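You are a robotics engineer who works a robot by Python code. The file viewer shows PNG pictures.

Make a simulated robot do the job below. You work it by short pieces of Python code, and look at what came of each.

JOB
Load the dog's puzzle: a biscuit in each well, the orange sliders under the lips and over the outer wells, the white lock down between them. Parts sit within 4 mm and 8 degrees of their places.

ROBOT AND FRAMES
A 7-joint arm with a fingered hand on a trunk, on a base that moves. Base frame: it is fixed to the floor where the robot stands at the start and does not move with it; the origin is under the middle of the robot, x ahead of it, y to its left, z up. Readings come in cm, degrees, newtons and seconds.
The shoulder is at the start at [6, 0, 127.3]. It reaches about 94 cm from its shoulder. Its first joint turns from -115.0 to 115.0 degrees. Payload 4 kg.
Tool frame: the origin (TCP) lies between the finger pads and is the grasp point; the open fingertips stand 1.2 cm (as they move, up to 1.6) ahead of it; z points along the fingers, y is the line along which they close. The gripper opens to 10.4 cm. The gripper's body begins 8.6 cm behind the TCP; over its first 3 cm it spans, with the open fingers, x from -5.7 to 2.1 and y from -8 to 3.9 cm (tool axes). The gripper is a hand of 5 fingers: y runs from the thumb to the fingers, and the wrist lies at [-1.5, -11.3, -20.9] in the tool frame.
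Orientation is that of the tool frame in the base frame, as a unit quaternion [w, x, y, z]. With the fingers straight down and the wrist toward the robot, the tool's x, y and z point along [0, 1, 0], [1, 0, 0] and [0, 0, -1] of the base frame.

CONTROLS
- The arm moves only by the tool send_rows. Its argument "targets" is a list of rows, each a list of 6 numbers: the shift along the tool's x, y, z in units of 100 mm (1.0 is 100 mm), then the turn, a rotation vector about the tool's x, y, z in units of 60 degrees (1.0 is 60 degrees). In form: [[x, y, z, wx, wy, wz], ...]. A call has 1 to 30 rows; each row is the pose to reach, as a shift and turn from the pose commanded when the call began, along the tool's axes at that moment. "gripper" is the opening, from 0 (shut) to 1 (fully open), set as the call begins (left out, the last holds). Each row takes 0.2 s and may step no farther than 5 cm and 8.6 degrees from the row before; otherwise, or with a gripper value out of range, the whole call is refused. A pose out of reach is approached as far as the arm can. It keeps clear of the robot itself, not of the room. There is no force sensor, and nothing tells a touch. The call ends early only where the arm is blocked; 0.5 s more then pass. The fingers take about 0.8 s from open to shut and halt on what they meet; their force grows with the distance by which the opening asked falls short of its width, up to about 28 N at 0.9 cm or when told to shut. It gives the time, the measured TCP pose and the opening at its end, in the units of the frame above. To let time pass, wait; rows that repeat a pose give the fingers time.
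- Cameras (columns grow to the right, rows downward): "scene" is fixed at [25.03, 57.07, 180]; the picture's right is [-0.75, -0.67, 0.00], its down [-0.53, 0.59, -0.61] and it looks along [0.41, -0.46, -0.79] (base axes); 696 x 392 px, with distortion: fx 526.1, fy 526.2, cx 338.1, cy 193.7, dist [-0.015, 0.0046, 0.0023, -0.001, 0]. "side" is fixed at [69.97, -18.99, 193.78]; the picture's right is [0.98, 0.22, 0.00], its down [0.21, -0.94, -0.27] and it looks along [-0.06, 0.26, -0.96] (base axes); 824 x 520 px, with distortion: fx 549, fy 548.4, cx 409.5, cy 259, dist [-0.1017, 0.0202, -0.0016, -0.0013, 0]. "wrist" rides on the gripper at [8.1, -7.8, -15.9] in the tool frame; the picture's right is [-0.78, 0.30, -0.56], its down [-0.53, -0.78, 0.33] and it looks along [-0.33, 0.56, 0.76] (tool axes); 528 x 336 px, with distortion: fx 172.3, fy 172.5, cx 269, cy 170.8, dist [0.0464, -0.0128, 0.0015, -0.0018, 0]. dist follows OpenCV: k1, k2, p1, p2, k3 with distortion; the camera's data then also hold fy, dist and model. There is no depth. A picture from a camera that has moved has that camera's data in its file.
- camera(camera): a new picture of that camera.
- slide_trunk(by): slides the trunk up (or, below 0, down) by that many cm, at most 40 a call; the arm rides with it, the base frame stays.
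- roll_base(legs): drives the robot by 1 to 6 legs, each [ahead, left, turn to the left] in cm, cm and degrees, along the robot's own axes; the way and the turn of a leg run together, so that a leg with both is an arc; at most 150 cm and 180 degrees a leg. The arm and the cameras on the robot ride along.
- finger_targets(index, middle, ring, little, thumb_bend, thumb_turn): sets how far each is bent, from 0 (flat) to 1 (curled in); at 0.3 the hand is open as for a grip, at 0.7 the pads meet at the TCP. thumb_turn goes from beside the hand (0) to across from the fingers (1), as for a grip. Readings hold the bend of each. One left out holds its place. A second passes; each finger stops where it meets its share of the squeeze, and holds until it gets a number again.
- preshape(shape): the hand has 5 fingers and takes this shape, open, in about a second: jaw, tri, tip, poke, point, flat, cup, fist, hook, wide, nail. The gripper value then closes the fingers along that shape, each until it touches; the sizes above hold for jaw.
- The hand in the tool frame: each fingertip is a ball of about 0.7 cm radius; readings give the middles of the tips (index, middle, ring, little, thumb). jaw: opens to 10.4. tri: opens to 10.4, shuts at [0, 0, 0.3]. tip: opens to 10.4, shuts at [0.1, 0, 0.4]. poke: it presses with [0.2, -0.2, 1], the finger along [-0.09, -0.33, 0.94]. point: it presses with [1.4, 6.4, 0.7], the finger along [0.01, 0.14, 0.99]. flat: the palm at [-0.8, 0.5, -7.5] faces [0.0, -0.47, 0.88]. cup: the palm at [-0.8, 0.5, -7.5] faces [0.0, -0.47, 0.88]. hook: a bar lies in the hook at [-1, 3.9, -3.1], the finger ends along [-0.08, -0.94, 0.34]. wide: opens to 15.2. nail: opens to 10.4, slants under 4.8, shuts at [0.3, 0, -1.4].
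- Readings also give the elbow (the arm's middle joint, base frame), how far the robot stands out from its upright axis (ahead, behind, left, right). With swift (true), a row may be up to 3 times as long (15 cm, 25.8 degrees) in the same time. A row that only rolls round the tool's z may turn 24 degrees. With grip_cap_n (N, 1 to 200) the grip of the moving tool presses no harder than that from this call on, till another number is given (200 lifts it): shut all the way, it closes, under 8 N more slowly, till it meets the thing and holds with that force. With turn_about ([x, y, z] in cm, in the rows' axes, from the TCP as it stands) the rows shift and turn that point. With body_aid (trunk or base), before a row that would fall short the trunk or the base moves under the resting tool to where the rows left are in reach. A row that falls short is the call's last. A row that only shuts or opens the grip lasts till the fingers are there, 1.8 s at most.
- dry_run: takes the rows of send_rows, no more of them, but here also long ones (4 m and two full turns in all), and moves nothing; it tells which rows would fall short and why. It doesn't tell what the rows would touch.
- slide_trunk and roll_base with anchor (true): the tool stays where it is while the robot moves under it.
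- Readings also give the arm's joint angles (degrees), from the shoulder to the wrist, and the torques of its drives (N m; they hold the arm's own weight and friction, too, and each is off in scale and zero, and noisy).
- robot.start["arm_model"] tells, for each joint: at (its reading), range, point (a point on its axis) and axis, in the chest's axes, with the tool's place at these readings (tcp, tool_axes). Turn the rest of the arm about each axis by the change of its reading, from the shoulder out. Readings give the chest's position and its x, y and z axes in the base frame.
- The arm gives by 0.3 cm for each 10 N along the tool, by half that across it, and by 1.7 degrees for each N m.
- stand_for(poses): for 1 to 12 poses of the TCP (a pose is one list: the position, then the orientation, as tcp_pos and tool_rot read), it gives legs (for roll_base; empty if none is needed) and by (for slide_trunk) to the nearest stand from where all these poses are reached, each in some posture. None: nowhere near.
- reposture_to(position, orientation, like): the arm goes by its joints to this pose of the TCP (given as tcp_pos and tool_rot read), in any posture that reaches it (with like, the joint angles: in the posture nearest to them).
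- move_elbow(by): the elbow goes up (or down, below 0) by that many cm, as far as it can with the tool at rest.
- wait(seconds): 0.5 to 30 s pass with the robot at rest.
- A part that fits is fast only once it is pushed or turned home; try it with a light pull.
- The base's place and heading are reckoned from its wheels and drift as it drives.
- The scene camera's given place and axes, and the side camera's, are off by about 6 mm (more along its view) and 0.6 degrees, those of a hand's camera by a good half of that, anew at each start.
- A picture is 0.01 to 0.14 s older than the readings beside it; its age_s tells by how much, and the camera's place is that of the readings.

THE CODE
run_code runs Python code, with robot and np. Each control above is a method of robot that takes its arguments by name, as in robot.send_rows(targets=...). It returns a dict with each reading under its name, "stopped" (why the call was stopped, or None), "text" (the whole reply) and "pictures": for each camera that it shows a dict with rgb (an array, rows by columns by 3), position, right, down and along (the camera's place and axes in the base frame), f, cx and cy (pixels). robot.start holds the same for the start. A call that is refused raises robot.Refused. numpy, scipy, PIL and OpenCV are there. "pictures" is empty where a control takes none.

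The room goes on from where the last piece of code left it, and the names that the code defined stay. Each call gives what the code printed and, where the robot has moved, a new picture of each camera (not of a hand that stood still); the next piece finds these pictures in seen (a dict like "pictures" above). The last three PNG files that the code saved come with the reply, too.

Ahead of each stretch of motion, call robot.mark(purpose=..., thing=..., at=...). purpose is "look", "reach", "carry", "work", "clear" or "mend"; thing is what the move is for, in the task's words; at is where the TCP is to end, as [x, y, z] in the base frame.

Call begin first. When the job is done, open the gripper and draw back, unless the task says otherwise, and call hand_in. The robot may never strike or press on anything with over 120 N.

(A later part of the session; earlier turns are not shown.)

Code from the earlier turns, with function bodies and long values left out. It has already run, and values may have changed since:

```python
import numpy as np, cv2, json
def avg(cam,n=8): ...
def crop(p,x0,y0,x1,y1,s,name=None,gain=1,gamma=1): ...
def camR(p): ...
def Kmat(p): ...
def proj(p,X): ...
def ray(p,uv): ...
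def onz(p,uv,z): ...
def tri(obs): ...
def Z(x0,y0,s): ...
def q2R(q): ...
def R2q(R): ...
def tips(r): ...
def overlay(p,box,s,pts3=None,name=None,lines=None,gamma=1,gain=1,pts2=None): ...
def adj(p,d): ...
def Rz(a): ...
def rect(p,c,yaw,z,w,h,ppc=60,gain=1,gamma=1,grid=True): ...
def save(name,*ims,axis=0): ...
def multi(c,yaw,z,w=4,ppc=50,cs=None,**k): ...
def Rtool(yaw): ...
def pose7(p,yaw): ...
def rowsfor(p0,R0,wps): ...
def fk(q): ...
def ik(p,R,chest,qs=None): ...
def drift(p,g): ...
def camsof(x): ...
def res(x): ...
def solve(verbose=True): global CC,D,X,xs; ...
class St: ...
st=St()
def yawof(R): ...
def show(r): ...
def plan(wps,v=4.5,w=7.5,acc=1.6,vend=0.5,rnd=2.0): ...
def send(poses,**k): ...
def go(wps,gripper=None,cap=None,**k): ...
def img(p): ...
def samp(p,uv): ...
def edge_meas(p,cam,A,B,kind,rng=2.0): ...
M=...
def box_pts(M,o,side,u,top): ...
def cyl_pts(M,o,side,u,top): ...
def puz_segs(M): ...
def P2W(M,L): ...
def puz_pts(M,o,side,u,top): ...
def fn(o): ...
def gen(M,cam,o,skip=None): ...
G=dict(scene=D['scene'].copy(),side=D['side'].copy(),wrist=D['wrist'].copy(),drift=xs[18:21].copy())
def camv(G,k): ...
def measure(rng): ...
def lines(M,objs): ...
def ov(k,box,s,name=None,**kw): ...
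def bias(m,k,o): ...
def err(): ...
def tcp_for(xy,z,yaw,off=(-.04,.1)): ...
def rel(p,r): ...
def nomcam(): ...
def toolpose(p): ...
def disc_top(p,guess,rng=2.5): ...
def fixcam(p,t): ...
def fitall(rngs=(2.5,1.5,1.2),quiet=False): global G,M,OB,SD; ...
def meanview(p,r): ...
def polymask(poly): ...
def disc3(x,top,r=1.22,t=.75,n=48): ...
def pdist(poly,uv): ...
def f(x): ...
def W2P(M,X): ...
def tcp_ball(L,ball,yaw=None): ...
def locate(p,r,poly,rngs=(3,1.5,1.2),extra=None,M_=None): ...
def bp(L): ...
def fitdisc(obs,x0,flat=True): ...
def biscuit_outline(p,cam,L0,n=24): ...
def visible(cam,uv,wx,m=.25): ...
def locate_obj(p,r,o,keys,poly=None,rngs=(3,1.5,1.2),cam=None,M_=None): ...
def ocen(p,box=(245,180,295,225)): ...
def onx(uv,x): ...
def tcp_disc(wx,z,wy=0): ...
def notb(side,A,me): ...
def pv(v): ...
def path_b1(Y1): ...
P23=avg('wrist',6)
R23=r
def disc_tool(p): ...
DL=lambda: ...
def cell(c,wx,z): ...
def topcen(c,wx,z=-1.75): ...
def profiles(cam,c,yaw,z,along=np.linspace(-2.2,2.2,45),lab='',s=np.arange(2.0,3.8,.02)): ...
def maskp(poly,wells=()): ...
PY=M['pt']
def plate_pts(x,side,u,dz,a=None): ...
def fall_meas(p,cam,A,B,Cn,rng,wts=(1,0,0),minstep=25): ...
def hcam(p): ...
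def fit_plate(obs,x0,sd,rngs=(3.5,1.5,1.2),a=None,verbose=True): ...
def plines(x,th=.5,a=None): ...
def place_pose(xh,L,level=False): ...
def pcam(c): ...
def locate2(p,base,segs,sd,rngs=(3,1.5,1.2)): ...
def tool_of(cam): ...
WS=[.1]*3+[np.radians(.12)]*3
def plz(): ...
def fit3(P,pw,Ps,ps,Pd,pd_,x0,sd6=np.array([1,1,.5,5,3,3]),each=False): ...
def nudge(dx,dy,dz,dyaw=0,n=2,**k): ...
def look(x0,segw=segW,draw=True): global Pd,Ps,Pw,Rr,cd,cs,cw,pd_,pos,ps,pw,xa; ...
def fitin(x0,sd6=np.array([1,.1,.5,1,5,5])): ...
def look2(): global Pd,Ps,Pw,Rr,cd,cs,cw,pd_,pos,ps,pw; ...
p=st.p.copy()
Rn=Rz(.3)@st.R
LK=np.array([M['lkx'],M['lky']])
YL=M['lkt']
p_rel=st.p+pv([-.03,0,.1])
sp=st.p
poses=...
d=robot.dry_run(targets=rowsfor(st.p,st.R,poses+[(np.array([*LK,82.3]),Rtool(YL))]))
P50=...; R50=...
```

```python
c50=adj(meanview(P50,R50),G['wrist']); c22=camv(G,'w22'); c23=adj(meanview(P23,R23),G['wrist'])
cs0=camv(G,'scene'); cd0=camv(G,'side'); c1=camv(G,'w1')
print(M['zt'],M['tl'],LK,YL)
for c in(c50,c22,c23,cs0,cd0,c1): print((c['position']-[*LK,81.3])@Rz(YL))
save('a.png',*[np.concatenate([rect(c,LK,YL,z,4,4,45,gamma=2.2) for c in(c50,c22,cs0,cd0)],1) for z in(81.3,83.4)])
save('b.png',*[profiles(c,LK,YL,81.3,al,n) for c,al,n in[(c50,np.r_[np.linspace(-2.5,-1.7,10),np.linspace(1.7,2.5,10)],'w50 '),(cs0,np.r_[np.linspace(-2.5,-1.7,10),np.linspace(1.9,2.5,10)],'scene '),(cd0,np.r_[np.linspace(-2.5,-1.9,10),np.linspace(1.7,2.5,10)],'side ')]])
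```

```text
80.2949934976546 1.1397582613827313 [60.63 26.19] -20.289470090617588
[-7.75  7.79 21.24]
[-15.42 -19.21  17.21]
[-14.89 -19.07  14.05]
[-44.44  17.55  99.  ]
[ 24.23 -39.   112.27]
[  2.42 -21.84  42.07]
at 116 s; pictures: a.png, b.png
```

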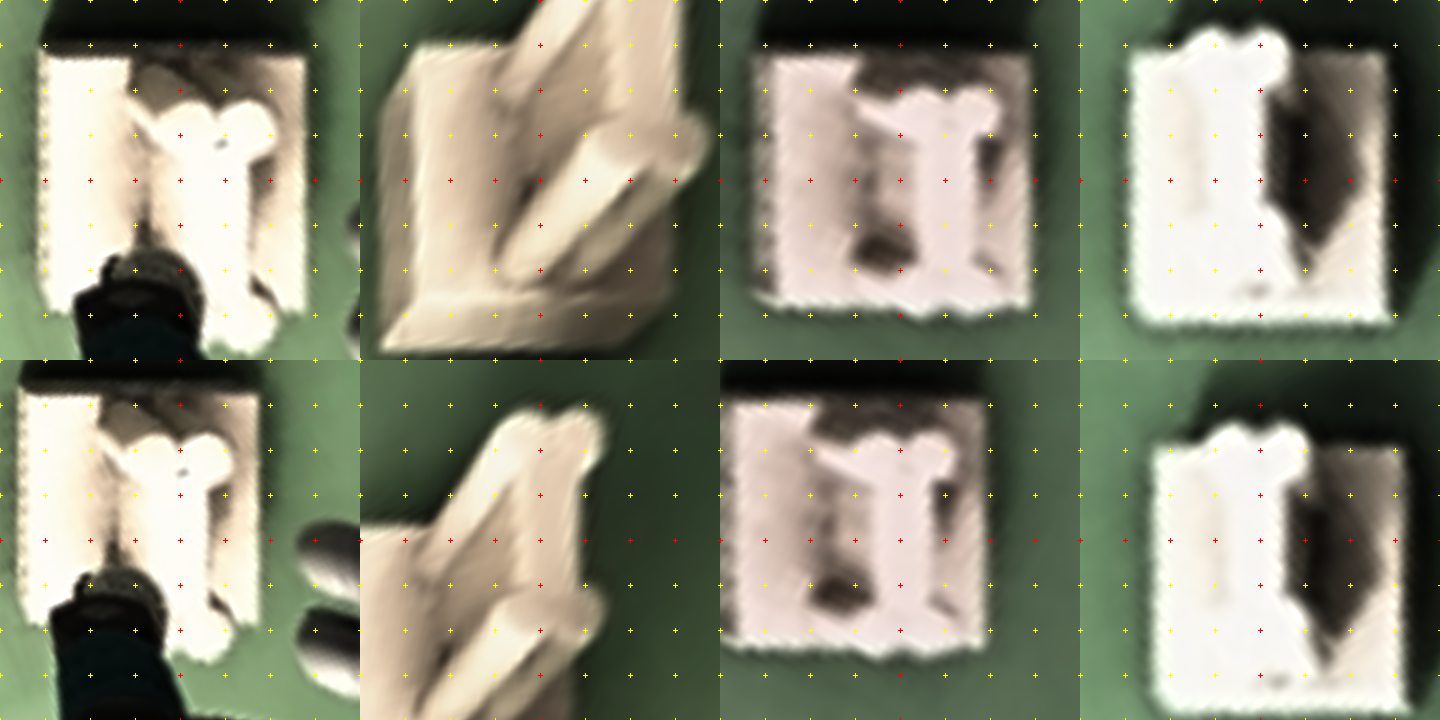

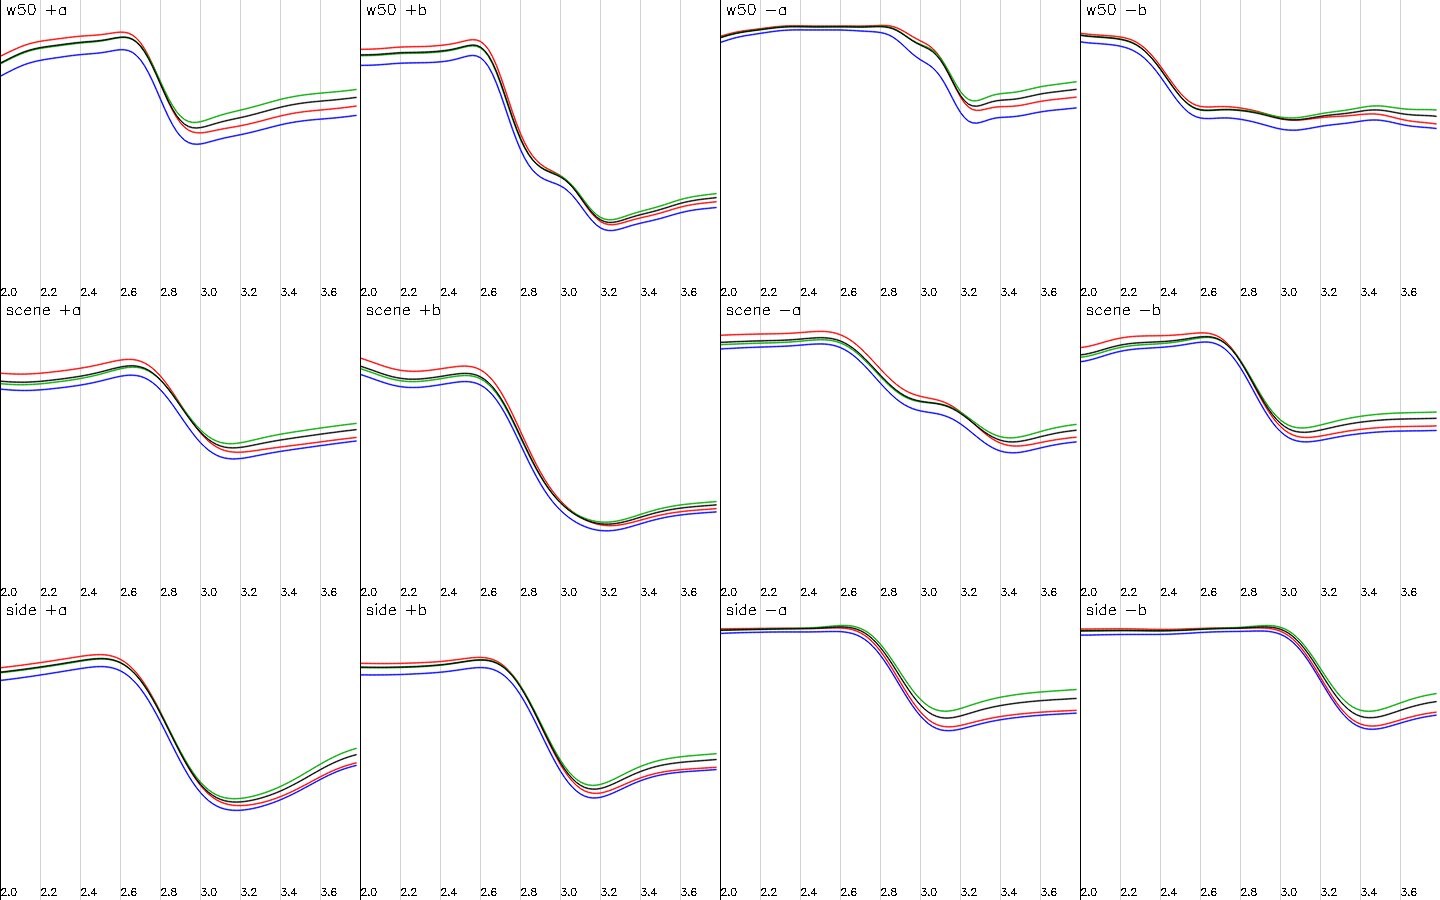

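```python
LUM=(.3,.59,.11)
c=hcam(P50); zl=81.37-(toolpose(P50)[0][2]+R50['tcp_pos'][2])/2
x50=fit_plate([(P50,c,[(0,-.85,.9,0),(1,-.9,-.5,0),(1,.6,.85,0),(2,-.85,.6,-1.2)],LUM)],[0,0,zl,0,0,0],[1,1,.05,5,.2,.2],rngs=(2,1.2))
overlay(c,(205,165,290,250),10,None,'b.png',lines=plines(x50,1.2),pts2=c['_me'],gamma=1.5)
YL2=yawof(q2R(R50['tool_rot']))+x50[3]
t=st.p+Rz(YL)@[x50[0]+.05,x50[1]+.02,0]+[0,0,(x50[2]+1.5)]; print(t,YL2)
r=go([(t+[0,0,2],YL2),(t,YL2)],gripper=.32,v=1.0,vend=.25,rnd=.6)
P51=avg('wrist',8); R51=r
c=hcam(P51); x51=fit_plate([(P51,c,[(0,.5,.9,0),(1,-.9,-.5,0),(1,.6,.85,0),(2,-.85,-.25,-1.2)],LUM)],[0,0,-1.5,0,0,0],[1,1,.05,5,.2,.2],rngs=(2.5,1.2))
overlay(c,(205,155,305,255),10,None,'a.png',lines=plines(x51,1.2),pts2=c['_me'],gamma=1.5); print(toolpose(P51)[0])
```

```text
plate [ 0.01  0.04 -5.11  0.04  0.01  0.03] sd [0.02 0.02 0.04 0.31 0.2  0.2 ]
    [(0, 11, 0.03, 0.06), (1, 4, -0.01, 0.11), (2, 9, 0.03, 0.07)]
[60.86 26.12 82.69] -20.16141717689689
t 117.2 stopped None tcp [60.83, 26.16, 82.8] yaw -20.20 tilt [ 0.07 -0.09] err [-0.03  0.04  0.11] gap 3.22 bend [0.57, 0.57, 0.95, 0.96, 0.58, 1.0]
 tips [[0.94, 2.32, 0.39], [-0.95, 2.39, 0.41], [-2.49, -0.77, -5.56], [-3.63, -0.78, -6.23], [-0.02, -2.48, 0.27]] 
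 q [-7.3, 75.5, 11.5, 124.2, 32.0, -59.3, 0.7] tau [0.84, -14.3, 0.27, 2.94, -0.05, -0.58, -0.21] chest [22.72, 20.3, 127.25] elbow [61.95, 24.54, 136.19]
plate [ 0.04 -0.03 -1.47  1.06  0.02 -0.02] sd [0.04 0.04 0.06 0.9  0.2  0.2 ]
    [(0, 2, -0.29, 0.08), (1, 5, -0.01, 0.42), (2, 4, -0.09, 0.1)]
[60.68 26.14 82.65]
at 117 s; pictures: scene, wrist, side, b.png, a.png
```

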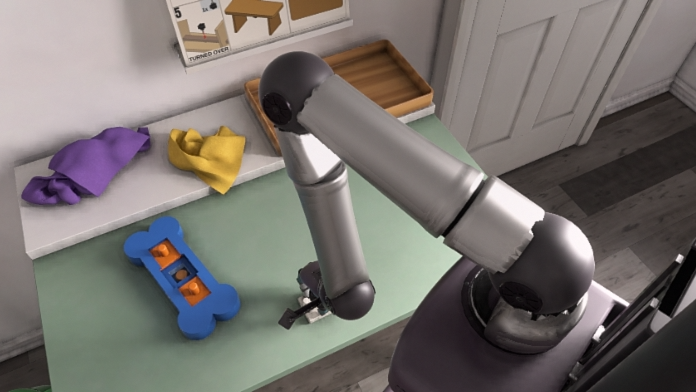

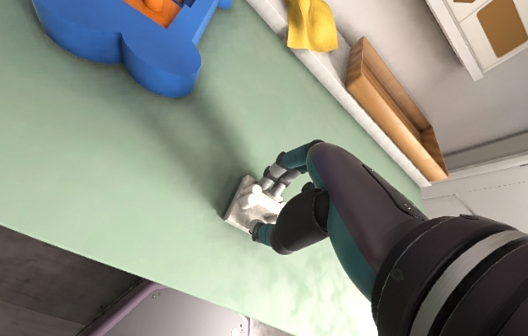

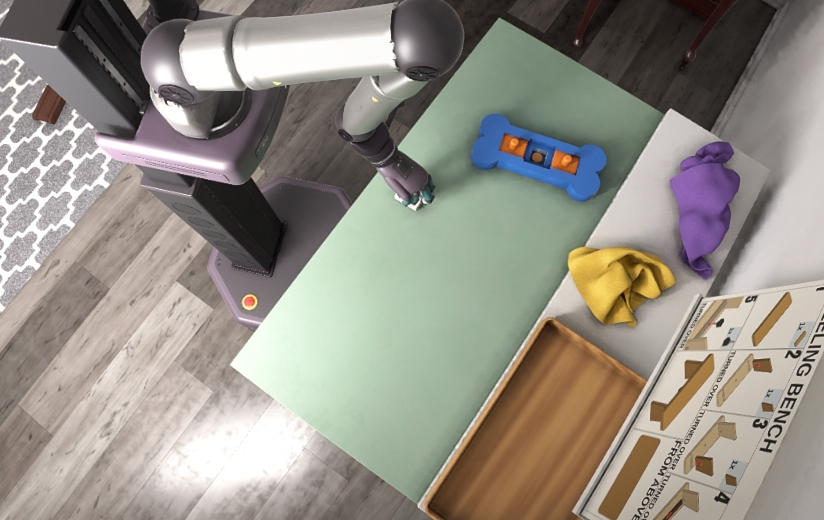

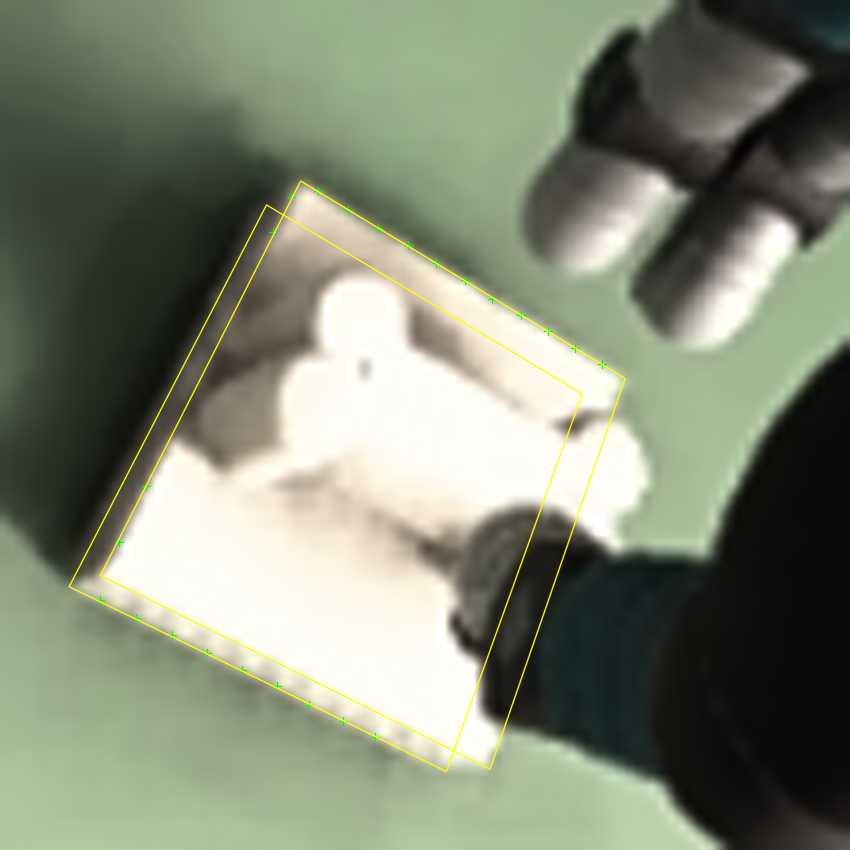

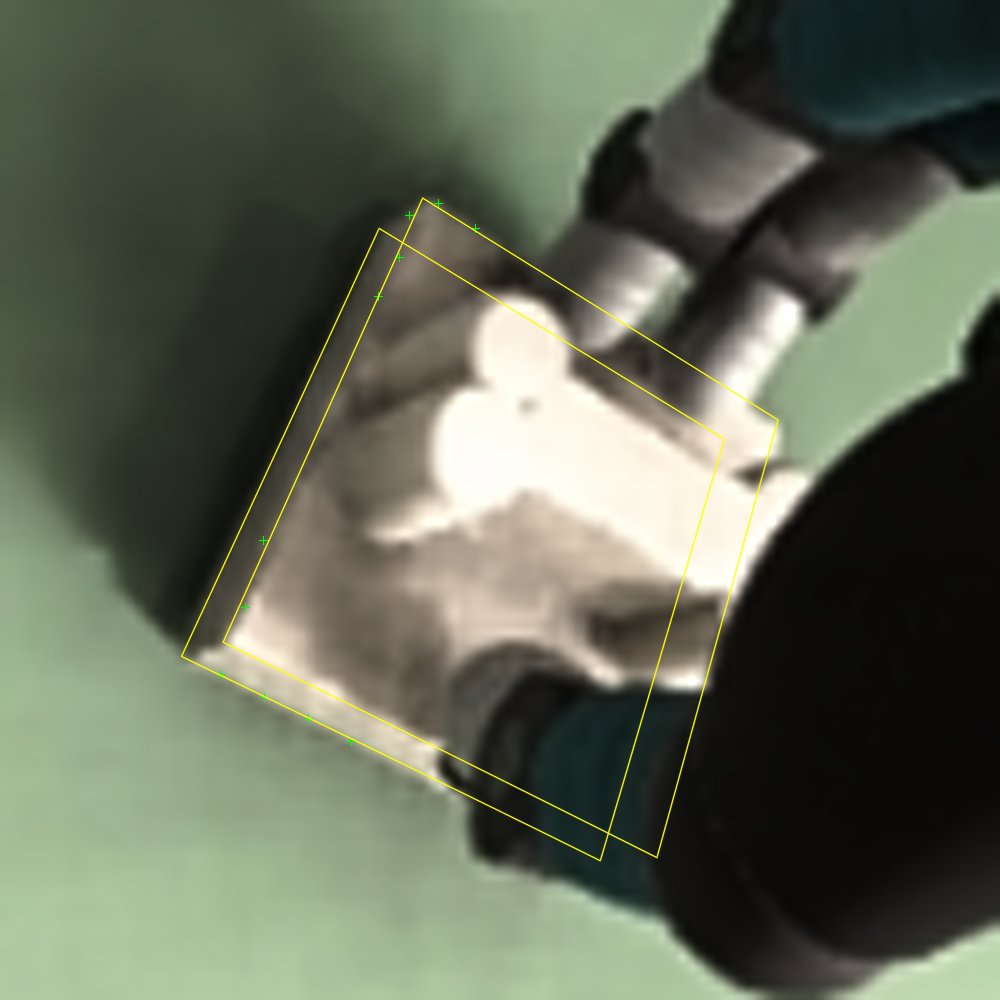

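```python
r=send([(st.p,st.R)],gripper=0.0,grip_cap_n=7)
robot.mark(purpose='carry',thing='white lock down between the sliders',at=[float(v) for v in P2W(M,[0,0,1.65])])
p=st.p.copy()
r=send([(p+[0,0,h],st.R) for h in(.5,1.3,2.2)])
P52=avg('wrist',10); R52=r
c=hcam(P52); x52=fit_plate([(P52,c,[(0,.6,.9,0),(1,-.9,-.5,0),(1,.5,.85,0),(2,-.85,.7,-1.2)],LUM)],[-.05,0,-1.45,0,0,0],[1,1,.06,5,2,2],rngs=(2.5,1.2))
overlay(c,(210,155,300,255),10,None,'a.png',lines=plines(x52,1.2),pts2=c['_me'],gamma=1.2)
save('b.png',np.array(crop(avg('scene'),285,270,345,330,10,gamma=1.3)),np.array(crop(avg('side'),385,160,445,220,10,gamma=1.3)),axis=1)
```

```text
t 119.1 stopped None tcp [60.84, 26.16, 82.78] yaw -20.20 tilt [ 0.07 -0.09] err [-0.02  0.04  0.09] gap 0.96 bend [0.67, 0.67, 0.99, 1.0, 0.66, 1.0]
 tips [[0.91, 1.11, 0.43], [-0.8, 1.06, 0.39], [-2.6, -0.69, -6.2], [-3.62, -0.78, -6.72], [-0.01, -1.4, 0.25]] 
 q [-7.3, 75.5, 11.5, 124.1, 31.9, -59.3, 0.7] tau [1.02, -14.28, 0.53, 3.29, -0.05, -0.6, -0.18] chest [22.72, 20.3, 127.25] elbow [61.95, 24.54, 136.19]
t 120.4 stopped None tcp [60.71, 26.17, 84.78] yaw -20.20 tilt [ 0.07 -0.09] err [-0.15  0.05 -0.11] gap 0.95 bend [0.67, 0.67, 1.0, 1.0, 0.66, 1.0]
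 tips [[0.91, 1.11, 0.43], [-0.89, 1.07, 0.35], [-2.56, -0.46, -6.47], [-3.62, -0.63, -7.11], [-0.01, -1.4, 0.25]] 
 q [-7.2, 71.5, 12.0, 126.9, 33.2, -58.3, 0.1] tau [0.24, -14.81, 0.93, 3.04, 0.0, -0.69, -0.13] chest [22.72, 20.3, 127.25] elbow [61.29, 24.55, 138.77]
plate [-0.16 -0.17 -1.45  0.53 -0.08 -0.09] sd [0.03 0.06 0.06 0.63 1.96 1.96]
    [(1, 3, 0.0, 0.04), (2, 10, -0.0, 0.08)]
at 120 s; pictures: scene, wrist, side, a.png, b.png
```

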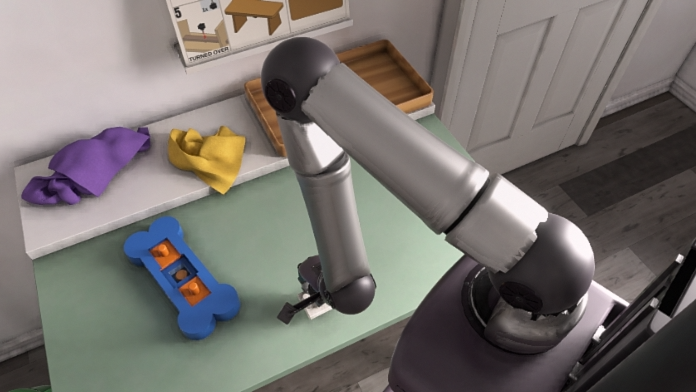

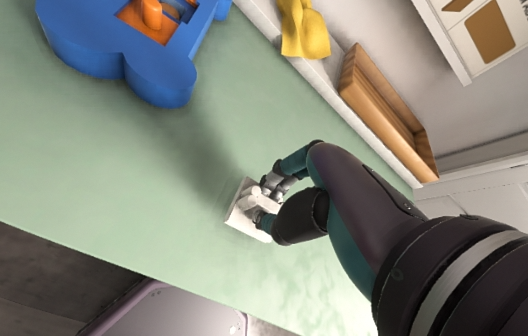

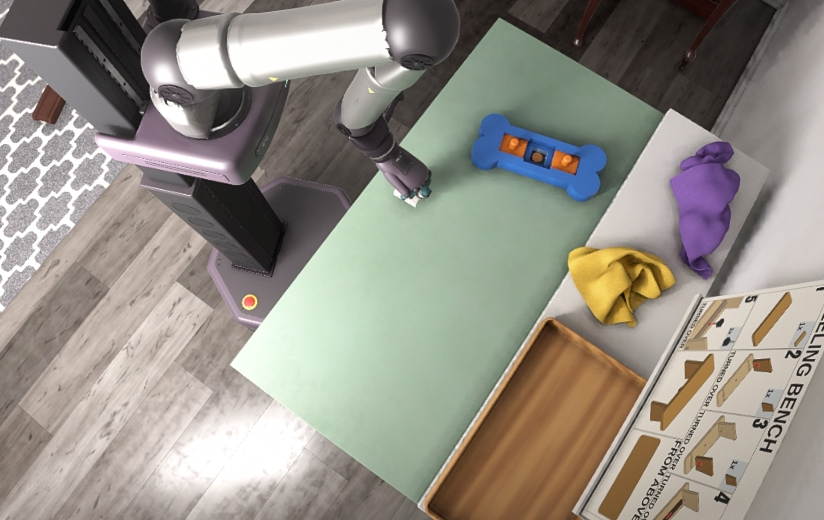

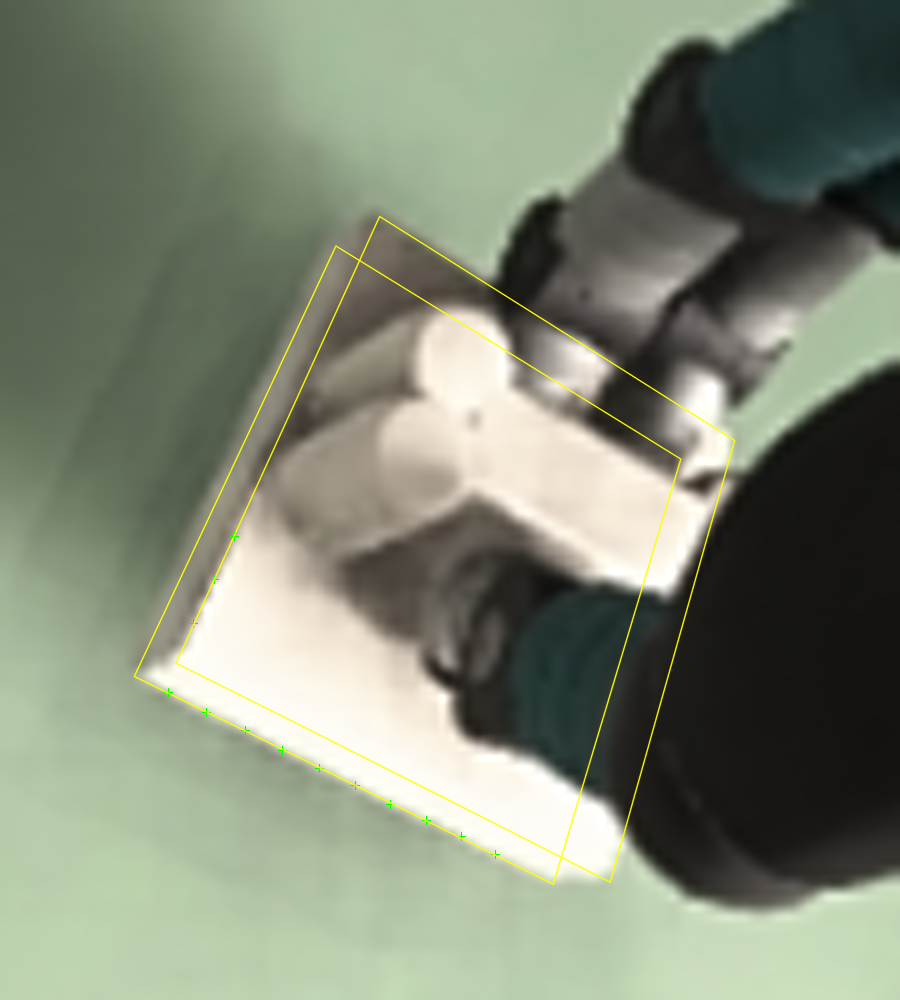

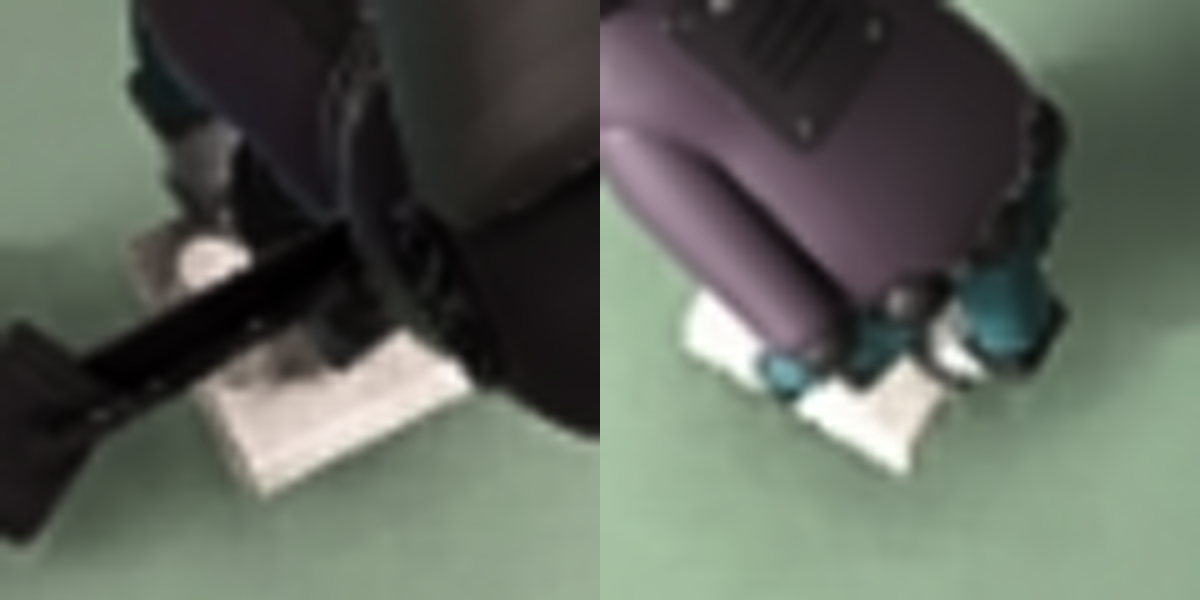

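```python
h,Rh=place_pose([-.14,-.13,-1.45,0.2,0,0],[0,0,1.7]); print(h,yawof(Rh))
h=h+pv([.15,-.16,0])
poses=plan([(st.p+[2,1,4.8],st.R),(h+[-.4,-.6,3.3],Rh),(h,Rh)],v=4.0,acc=1.2,vend=.3,rnd=1.4)
print(np.array([W2P(M,p) for p,_ in poses]))
d=robot.dry_run(targets=rowsfor(st.p,st.R,poses)); print(len(poses),d['text'])
if d['text'].startswith('every row'):
    r=send(poses)
    Pw=avg('wrist',12); Ps=avg('scene'); Pd=avg('side')
    crop(Pw,190,120,320,330,6,'a.png',gamma=.9)
    save('b.png',np.array(crop(Ps,150,240,215,305,10,gamma=.9)),np.array(crop(Pd,505,122,570,187,10,gamma=.9)),axis=1)
```

```text
[86.53 40.74 86.81] -6.874898593258307
[[-23.29 -17.13   2.17]
 [-22.53 -16.63   4.11]
 [-20.86 -15.48   6.03]
 [-17.73 -13.26   6.11]
 [-14.6  -11.03   6.17]
 [-11.47  -8.8    6.23]
 [ -8.33  -6.57   6.29]
 [ -5.23  -4.37   6.35]
 [ -2.56  -2.47   6.4 ]
 [ -0.5   -0.99   6.34]
 [  0.1   -0.39   5.01]
 [  0.23  -0.15   3.76]
 [  0.29  -0.03   3.15]]
13 every row is in reach
fingertips at the last pose, as now bent (base frame): [[87.7, 41.5, 86.5], [87.5, 39.7, 86.5], [85.7, 38.3, 93.4], [85.5, 37.1, 94.0], [85.1, 40.9, 86.6]]
t 123.5 stopped None tcp [86.57, 40.74, 86.93] yaw -6.97 tilt [-0.16  0.01] err [-0.09  0.18  0.12] gap 0.86 bend [0.67, 0.67, 1.0, 1.0, 0.66, 1.0]
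 tips [[0.91, 1.11, 0.43], [-0.89, 1.07, 0.35], [-2.56, -0.46, -6.47], [-3.62, -0.63, -7.11], [-0.01, -1.4, 0.25]] 
 q [-20.3, 71.8, 4.8, 78.3, 78.7, -21.0, -56.8] tau [0.12, -20.39, -0.32, -3.79, -0.36, -0.33, -0.14] chest [22.67, 20.32, 127.24] elbow [59.66, 31.76, 138.14]
at 123 s; pictures: scene, wrist, side, a.png, b.png
```

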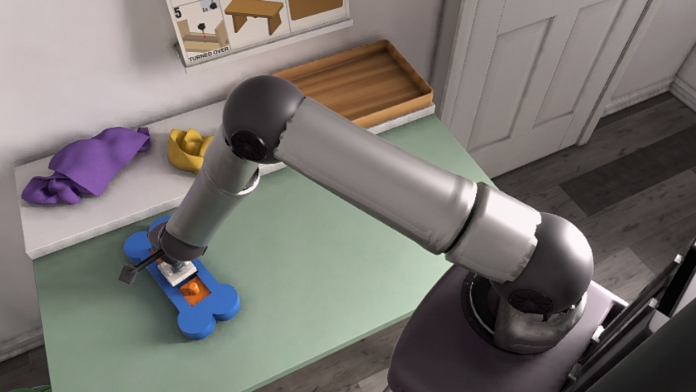

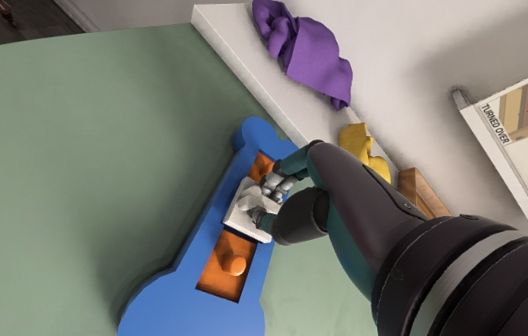

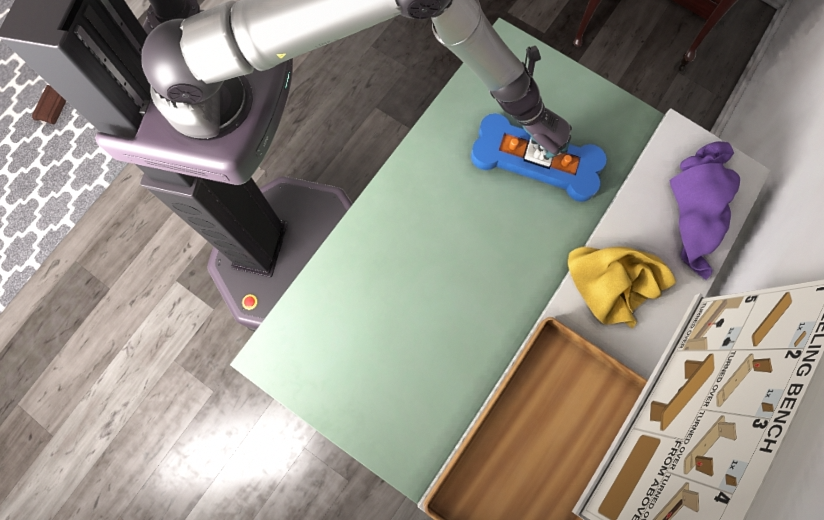

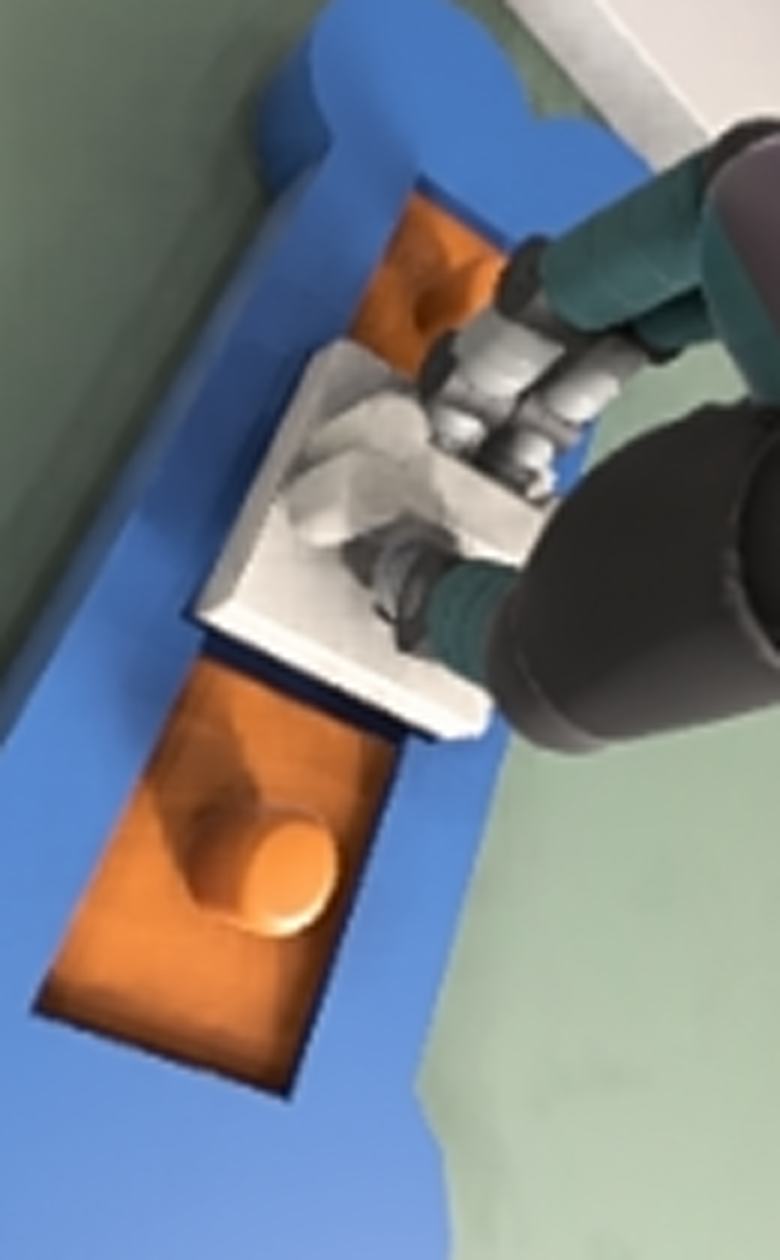

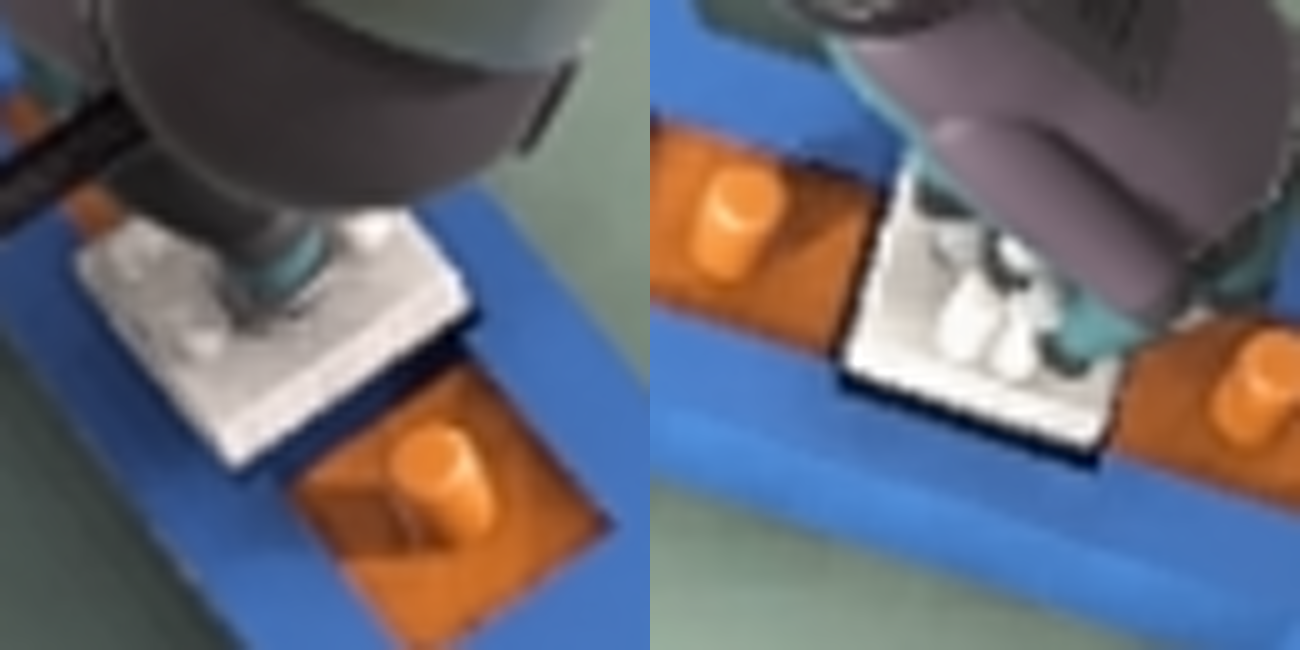

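```python
cw=locate2(Pw,adj(meanview(Pw,st.r),G['wrist']),[(1,-.85,.85),(3,-.8,.9),(5,-.9,.85),(2,-.9,-.3)],WS)
cs=fixcam(Ps,'scene'); cd=fixcam(Pd,'side')
pos,Rr=tool_of(cw); print('tcp in puzzle',W2P(M,pos),'cmd',W2P(M,st.p),'yaw %.2f'%(yawof(Rr)-M['pt']))
pw,ps,pd_=pcam(cw),pcam(cs),pcam(cd)
x0=np.array([0,0,1.7,0,0,0.])
L=plines(x0,1.2)
def box(c,m=1.3,r=3.2):
    q=proj(c,np.array([[a,b,z] for a in(-r,r) for b in(-r,r) for z in(0,3.)]))
    lo=q.min(0);hi=q.max(0);ce=(lo+hi)/2;h=(hi-lo).max()/2*m
    return (int(ce[0]-h),int(ce[1]-h),int(ce[0]+h),int(ce[1]+h))
for P,c,n in((Pw,pw,'a.png'),(Ps,ps,'b.png'),(Pd,pd_,'c.png')):
    b=box(c); s=int(900/(b[2]-b[0])); print(b,s)
    q=dict(c); q['rgb']=P['rgb']
    overlay(q,b,s,None,n,L)
```

```text
loc d [0.   0.04 0.  ] [-0.   -0.02 -0.03] [(1, 8, -0.0), (2, 3, 0.01), (3, 10, 0.01), (5, 11, 0.01)]
tcp in puzzle [0.07 0.08 3.2 ] cmd [ 0.29 -0.03  3.15] yaw -0.29
(202, 155, 304, 257) 8
(145, 236, 206, 297) 14
(514, 124, 566, 176) 17
at 123 s; pictures: a.png, b.png, c.png
```

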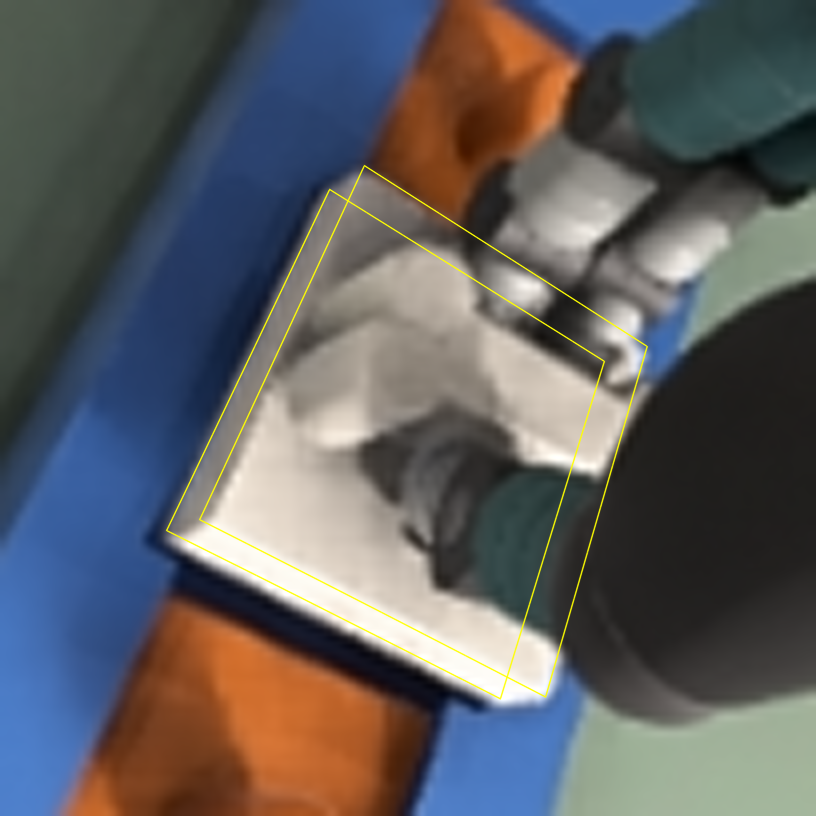

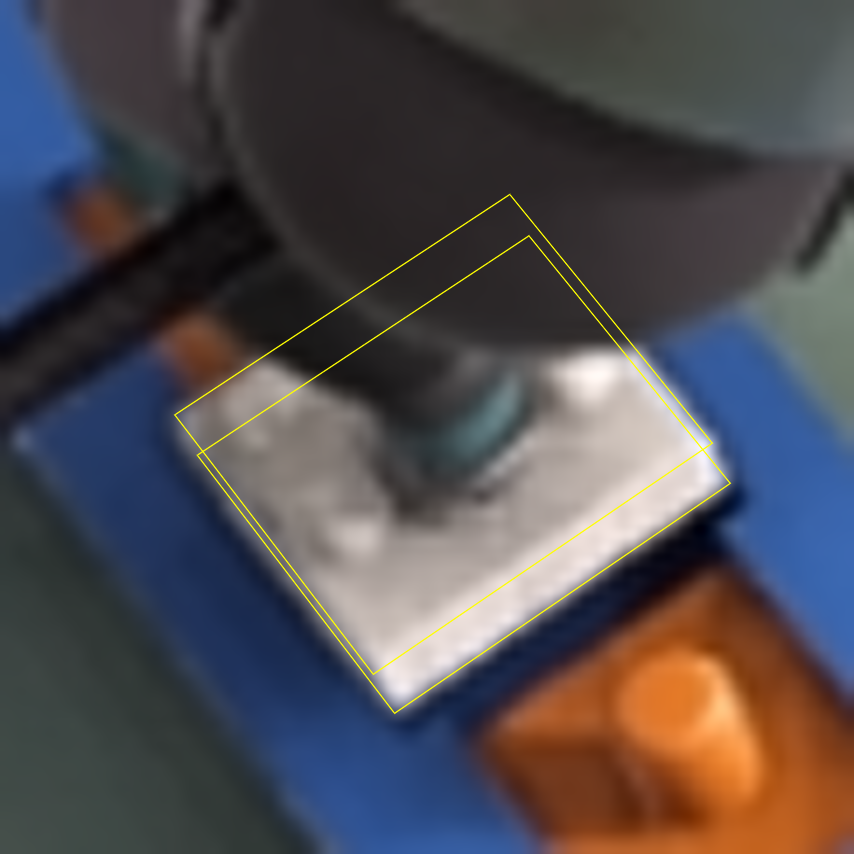

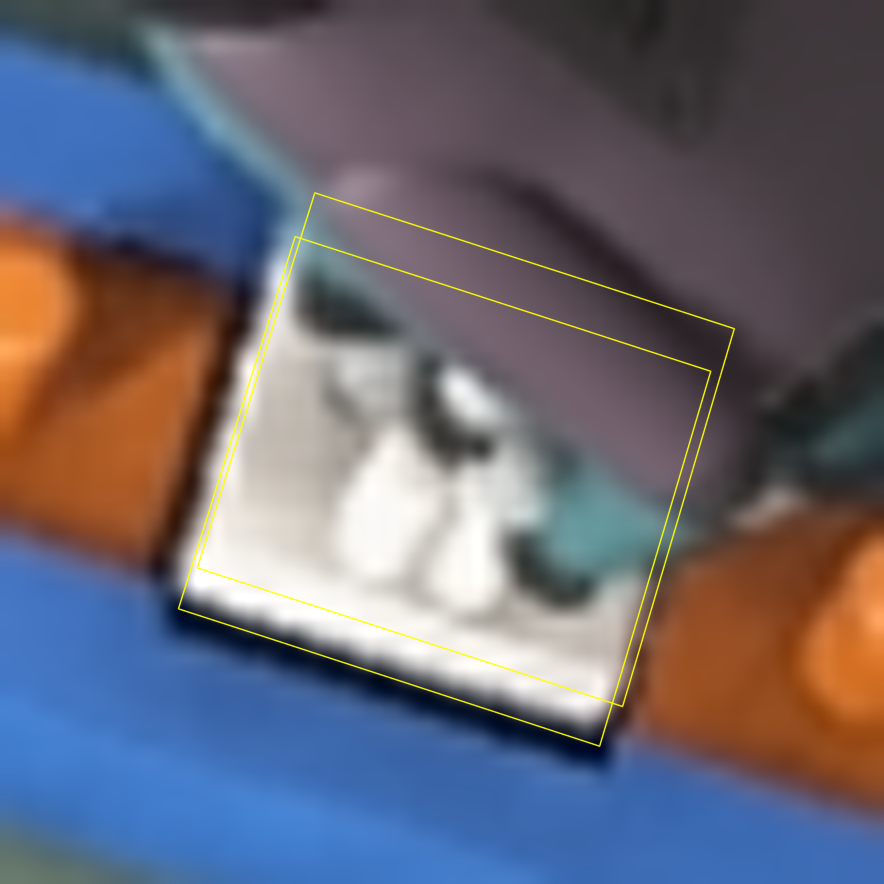

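```python
for W in (LUM,(1,0,0)):
    xl=fit_plate([(Pw,pw,[(1,-.85,.85,-1.2),(2,-.9,.7,-1.2),(3,-.9,-.7,0),(0,.5,.8,0)],W),(Ps,ps,[(1,-.85,.6,-1.2),(2,-.85,.85,-1.2),(3,-.85,-.3,0)],W),(Pd,pd_,[(3,-.85,.85,-1.2),(2,-.6,.85,-1.2),(0,-.85,-.5,0)],W)],[0,0,1.7,0,0,0],[1,1,.5,5,3,3],rngs=(2,1.5,1.2))
L=plines(xl,1.2)
for P,c,n in((Pw,pw,'a.png'),(Ps,ps,'b.png'),(Pd,pd_,'c.png')):
    b=box(c); s=int(900/(b[2]-b[0]))
    q=dict(c); q['rgb']=P['rgb']
    overlay(q,b,s,None,n,L,pts2=c['_me'])
```

```text
plate [-0.17  0.09  1.92  0.73  1.04  0.69] sd [0.01 0.01 0.03 0.28 0.92 0.74]
    [(0, 1, -0.28, 0.0), (1, 11, -0.08, 0.06), (2, 10, -0.04, 0.07), (3, 1, -0.11, 0.0)]
    [(1, 9, 0.08, 0.22), (2, 11, 0.03, 0.05), (3, 4, -0.28, 0.05)]
    [(0, 3, 0.1, 0.08), (2, 9, 0.05, 0.09), (3, 11, -0.0, 0.07)]
plate [-0.17  0.09  1.91  0.73  1.05  0.68] sd [0.01 0.01 0.03 0.28 0.93 0.75]
    [(0, 1, -0.29, 0.0), (1, 11, -0.08, 0.06), (2, 10, -0.05, 0.07), (3, 1, -0.12, 0.0)]
    [(1, 9, 0.07, 0.22), (2, 11, 0.04, 0.05), (3, 4, -0.29, 0.04)]
    [(0, 3, 0.14, 0.09), (2, 9, 0.08, 0.09), (3, 11, -0.0, 0.07)]
at 123 s; pictures: a.png, b.png, c.png
```

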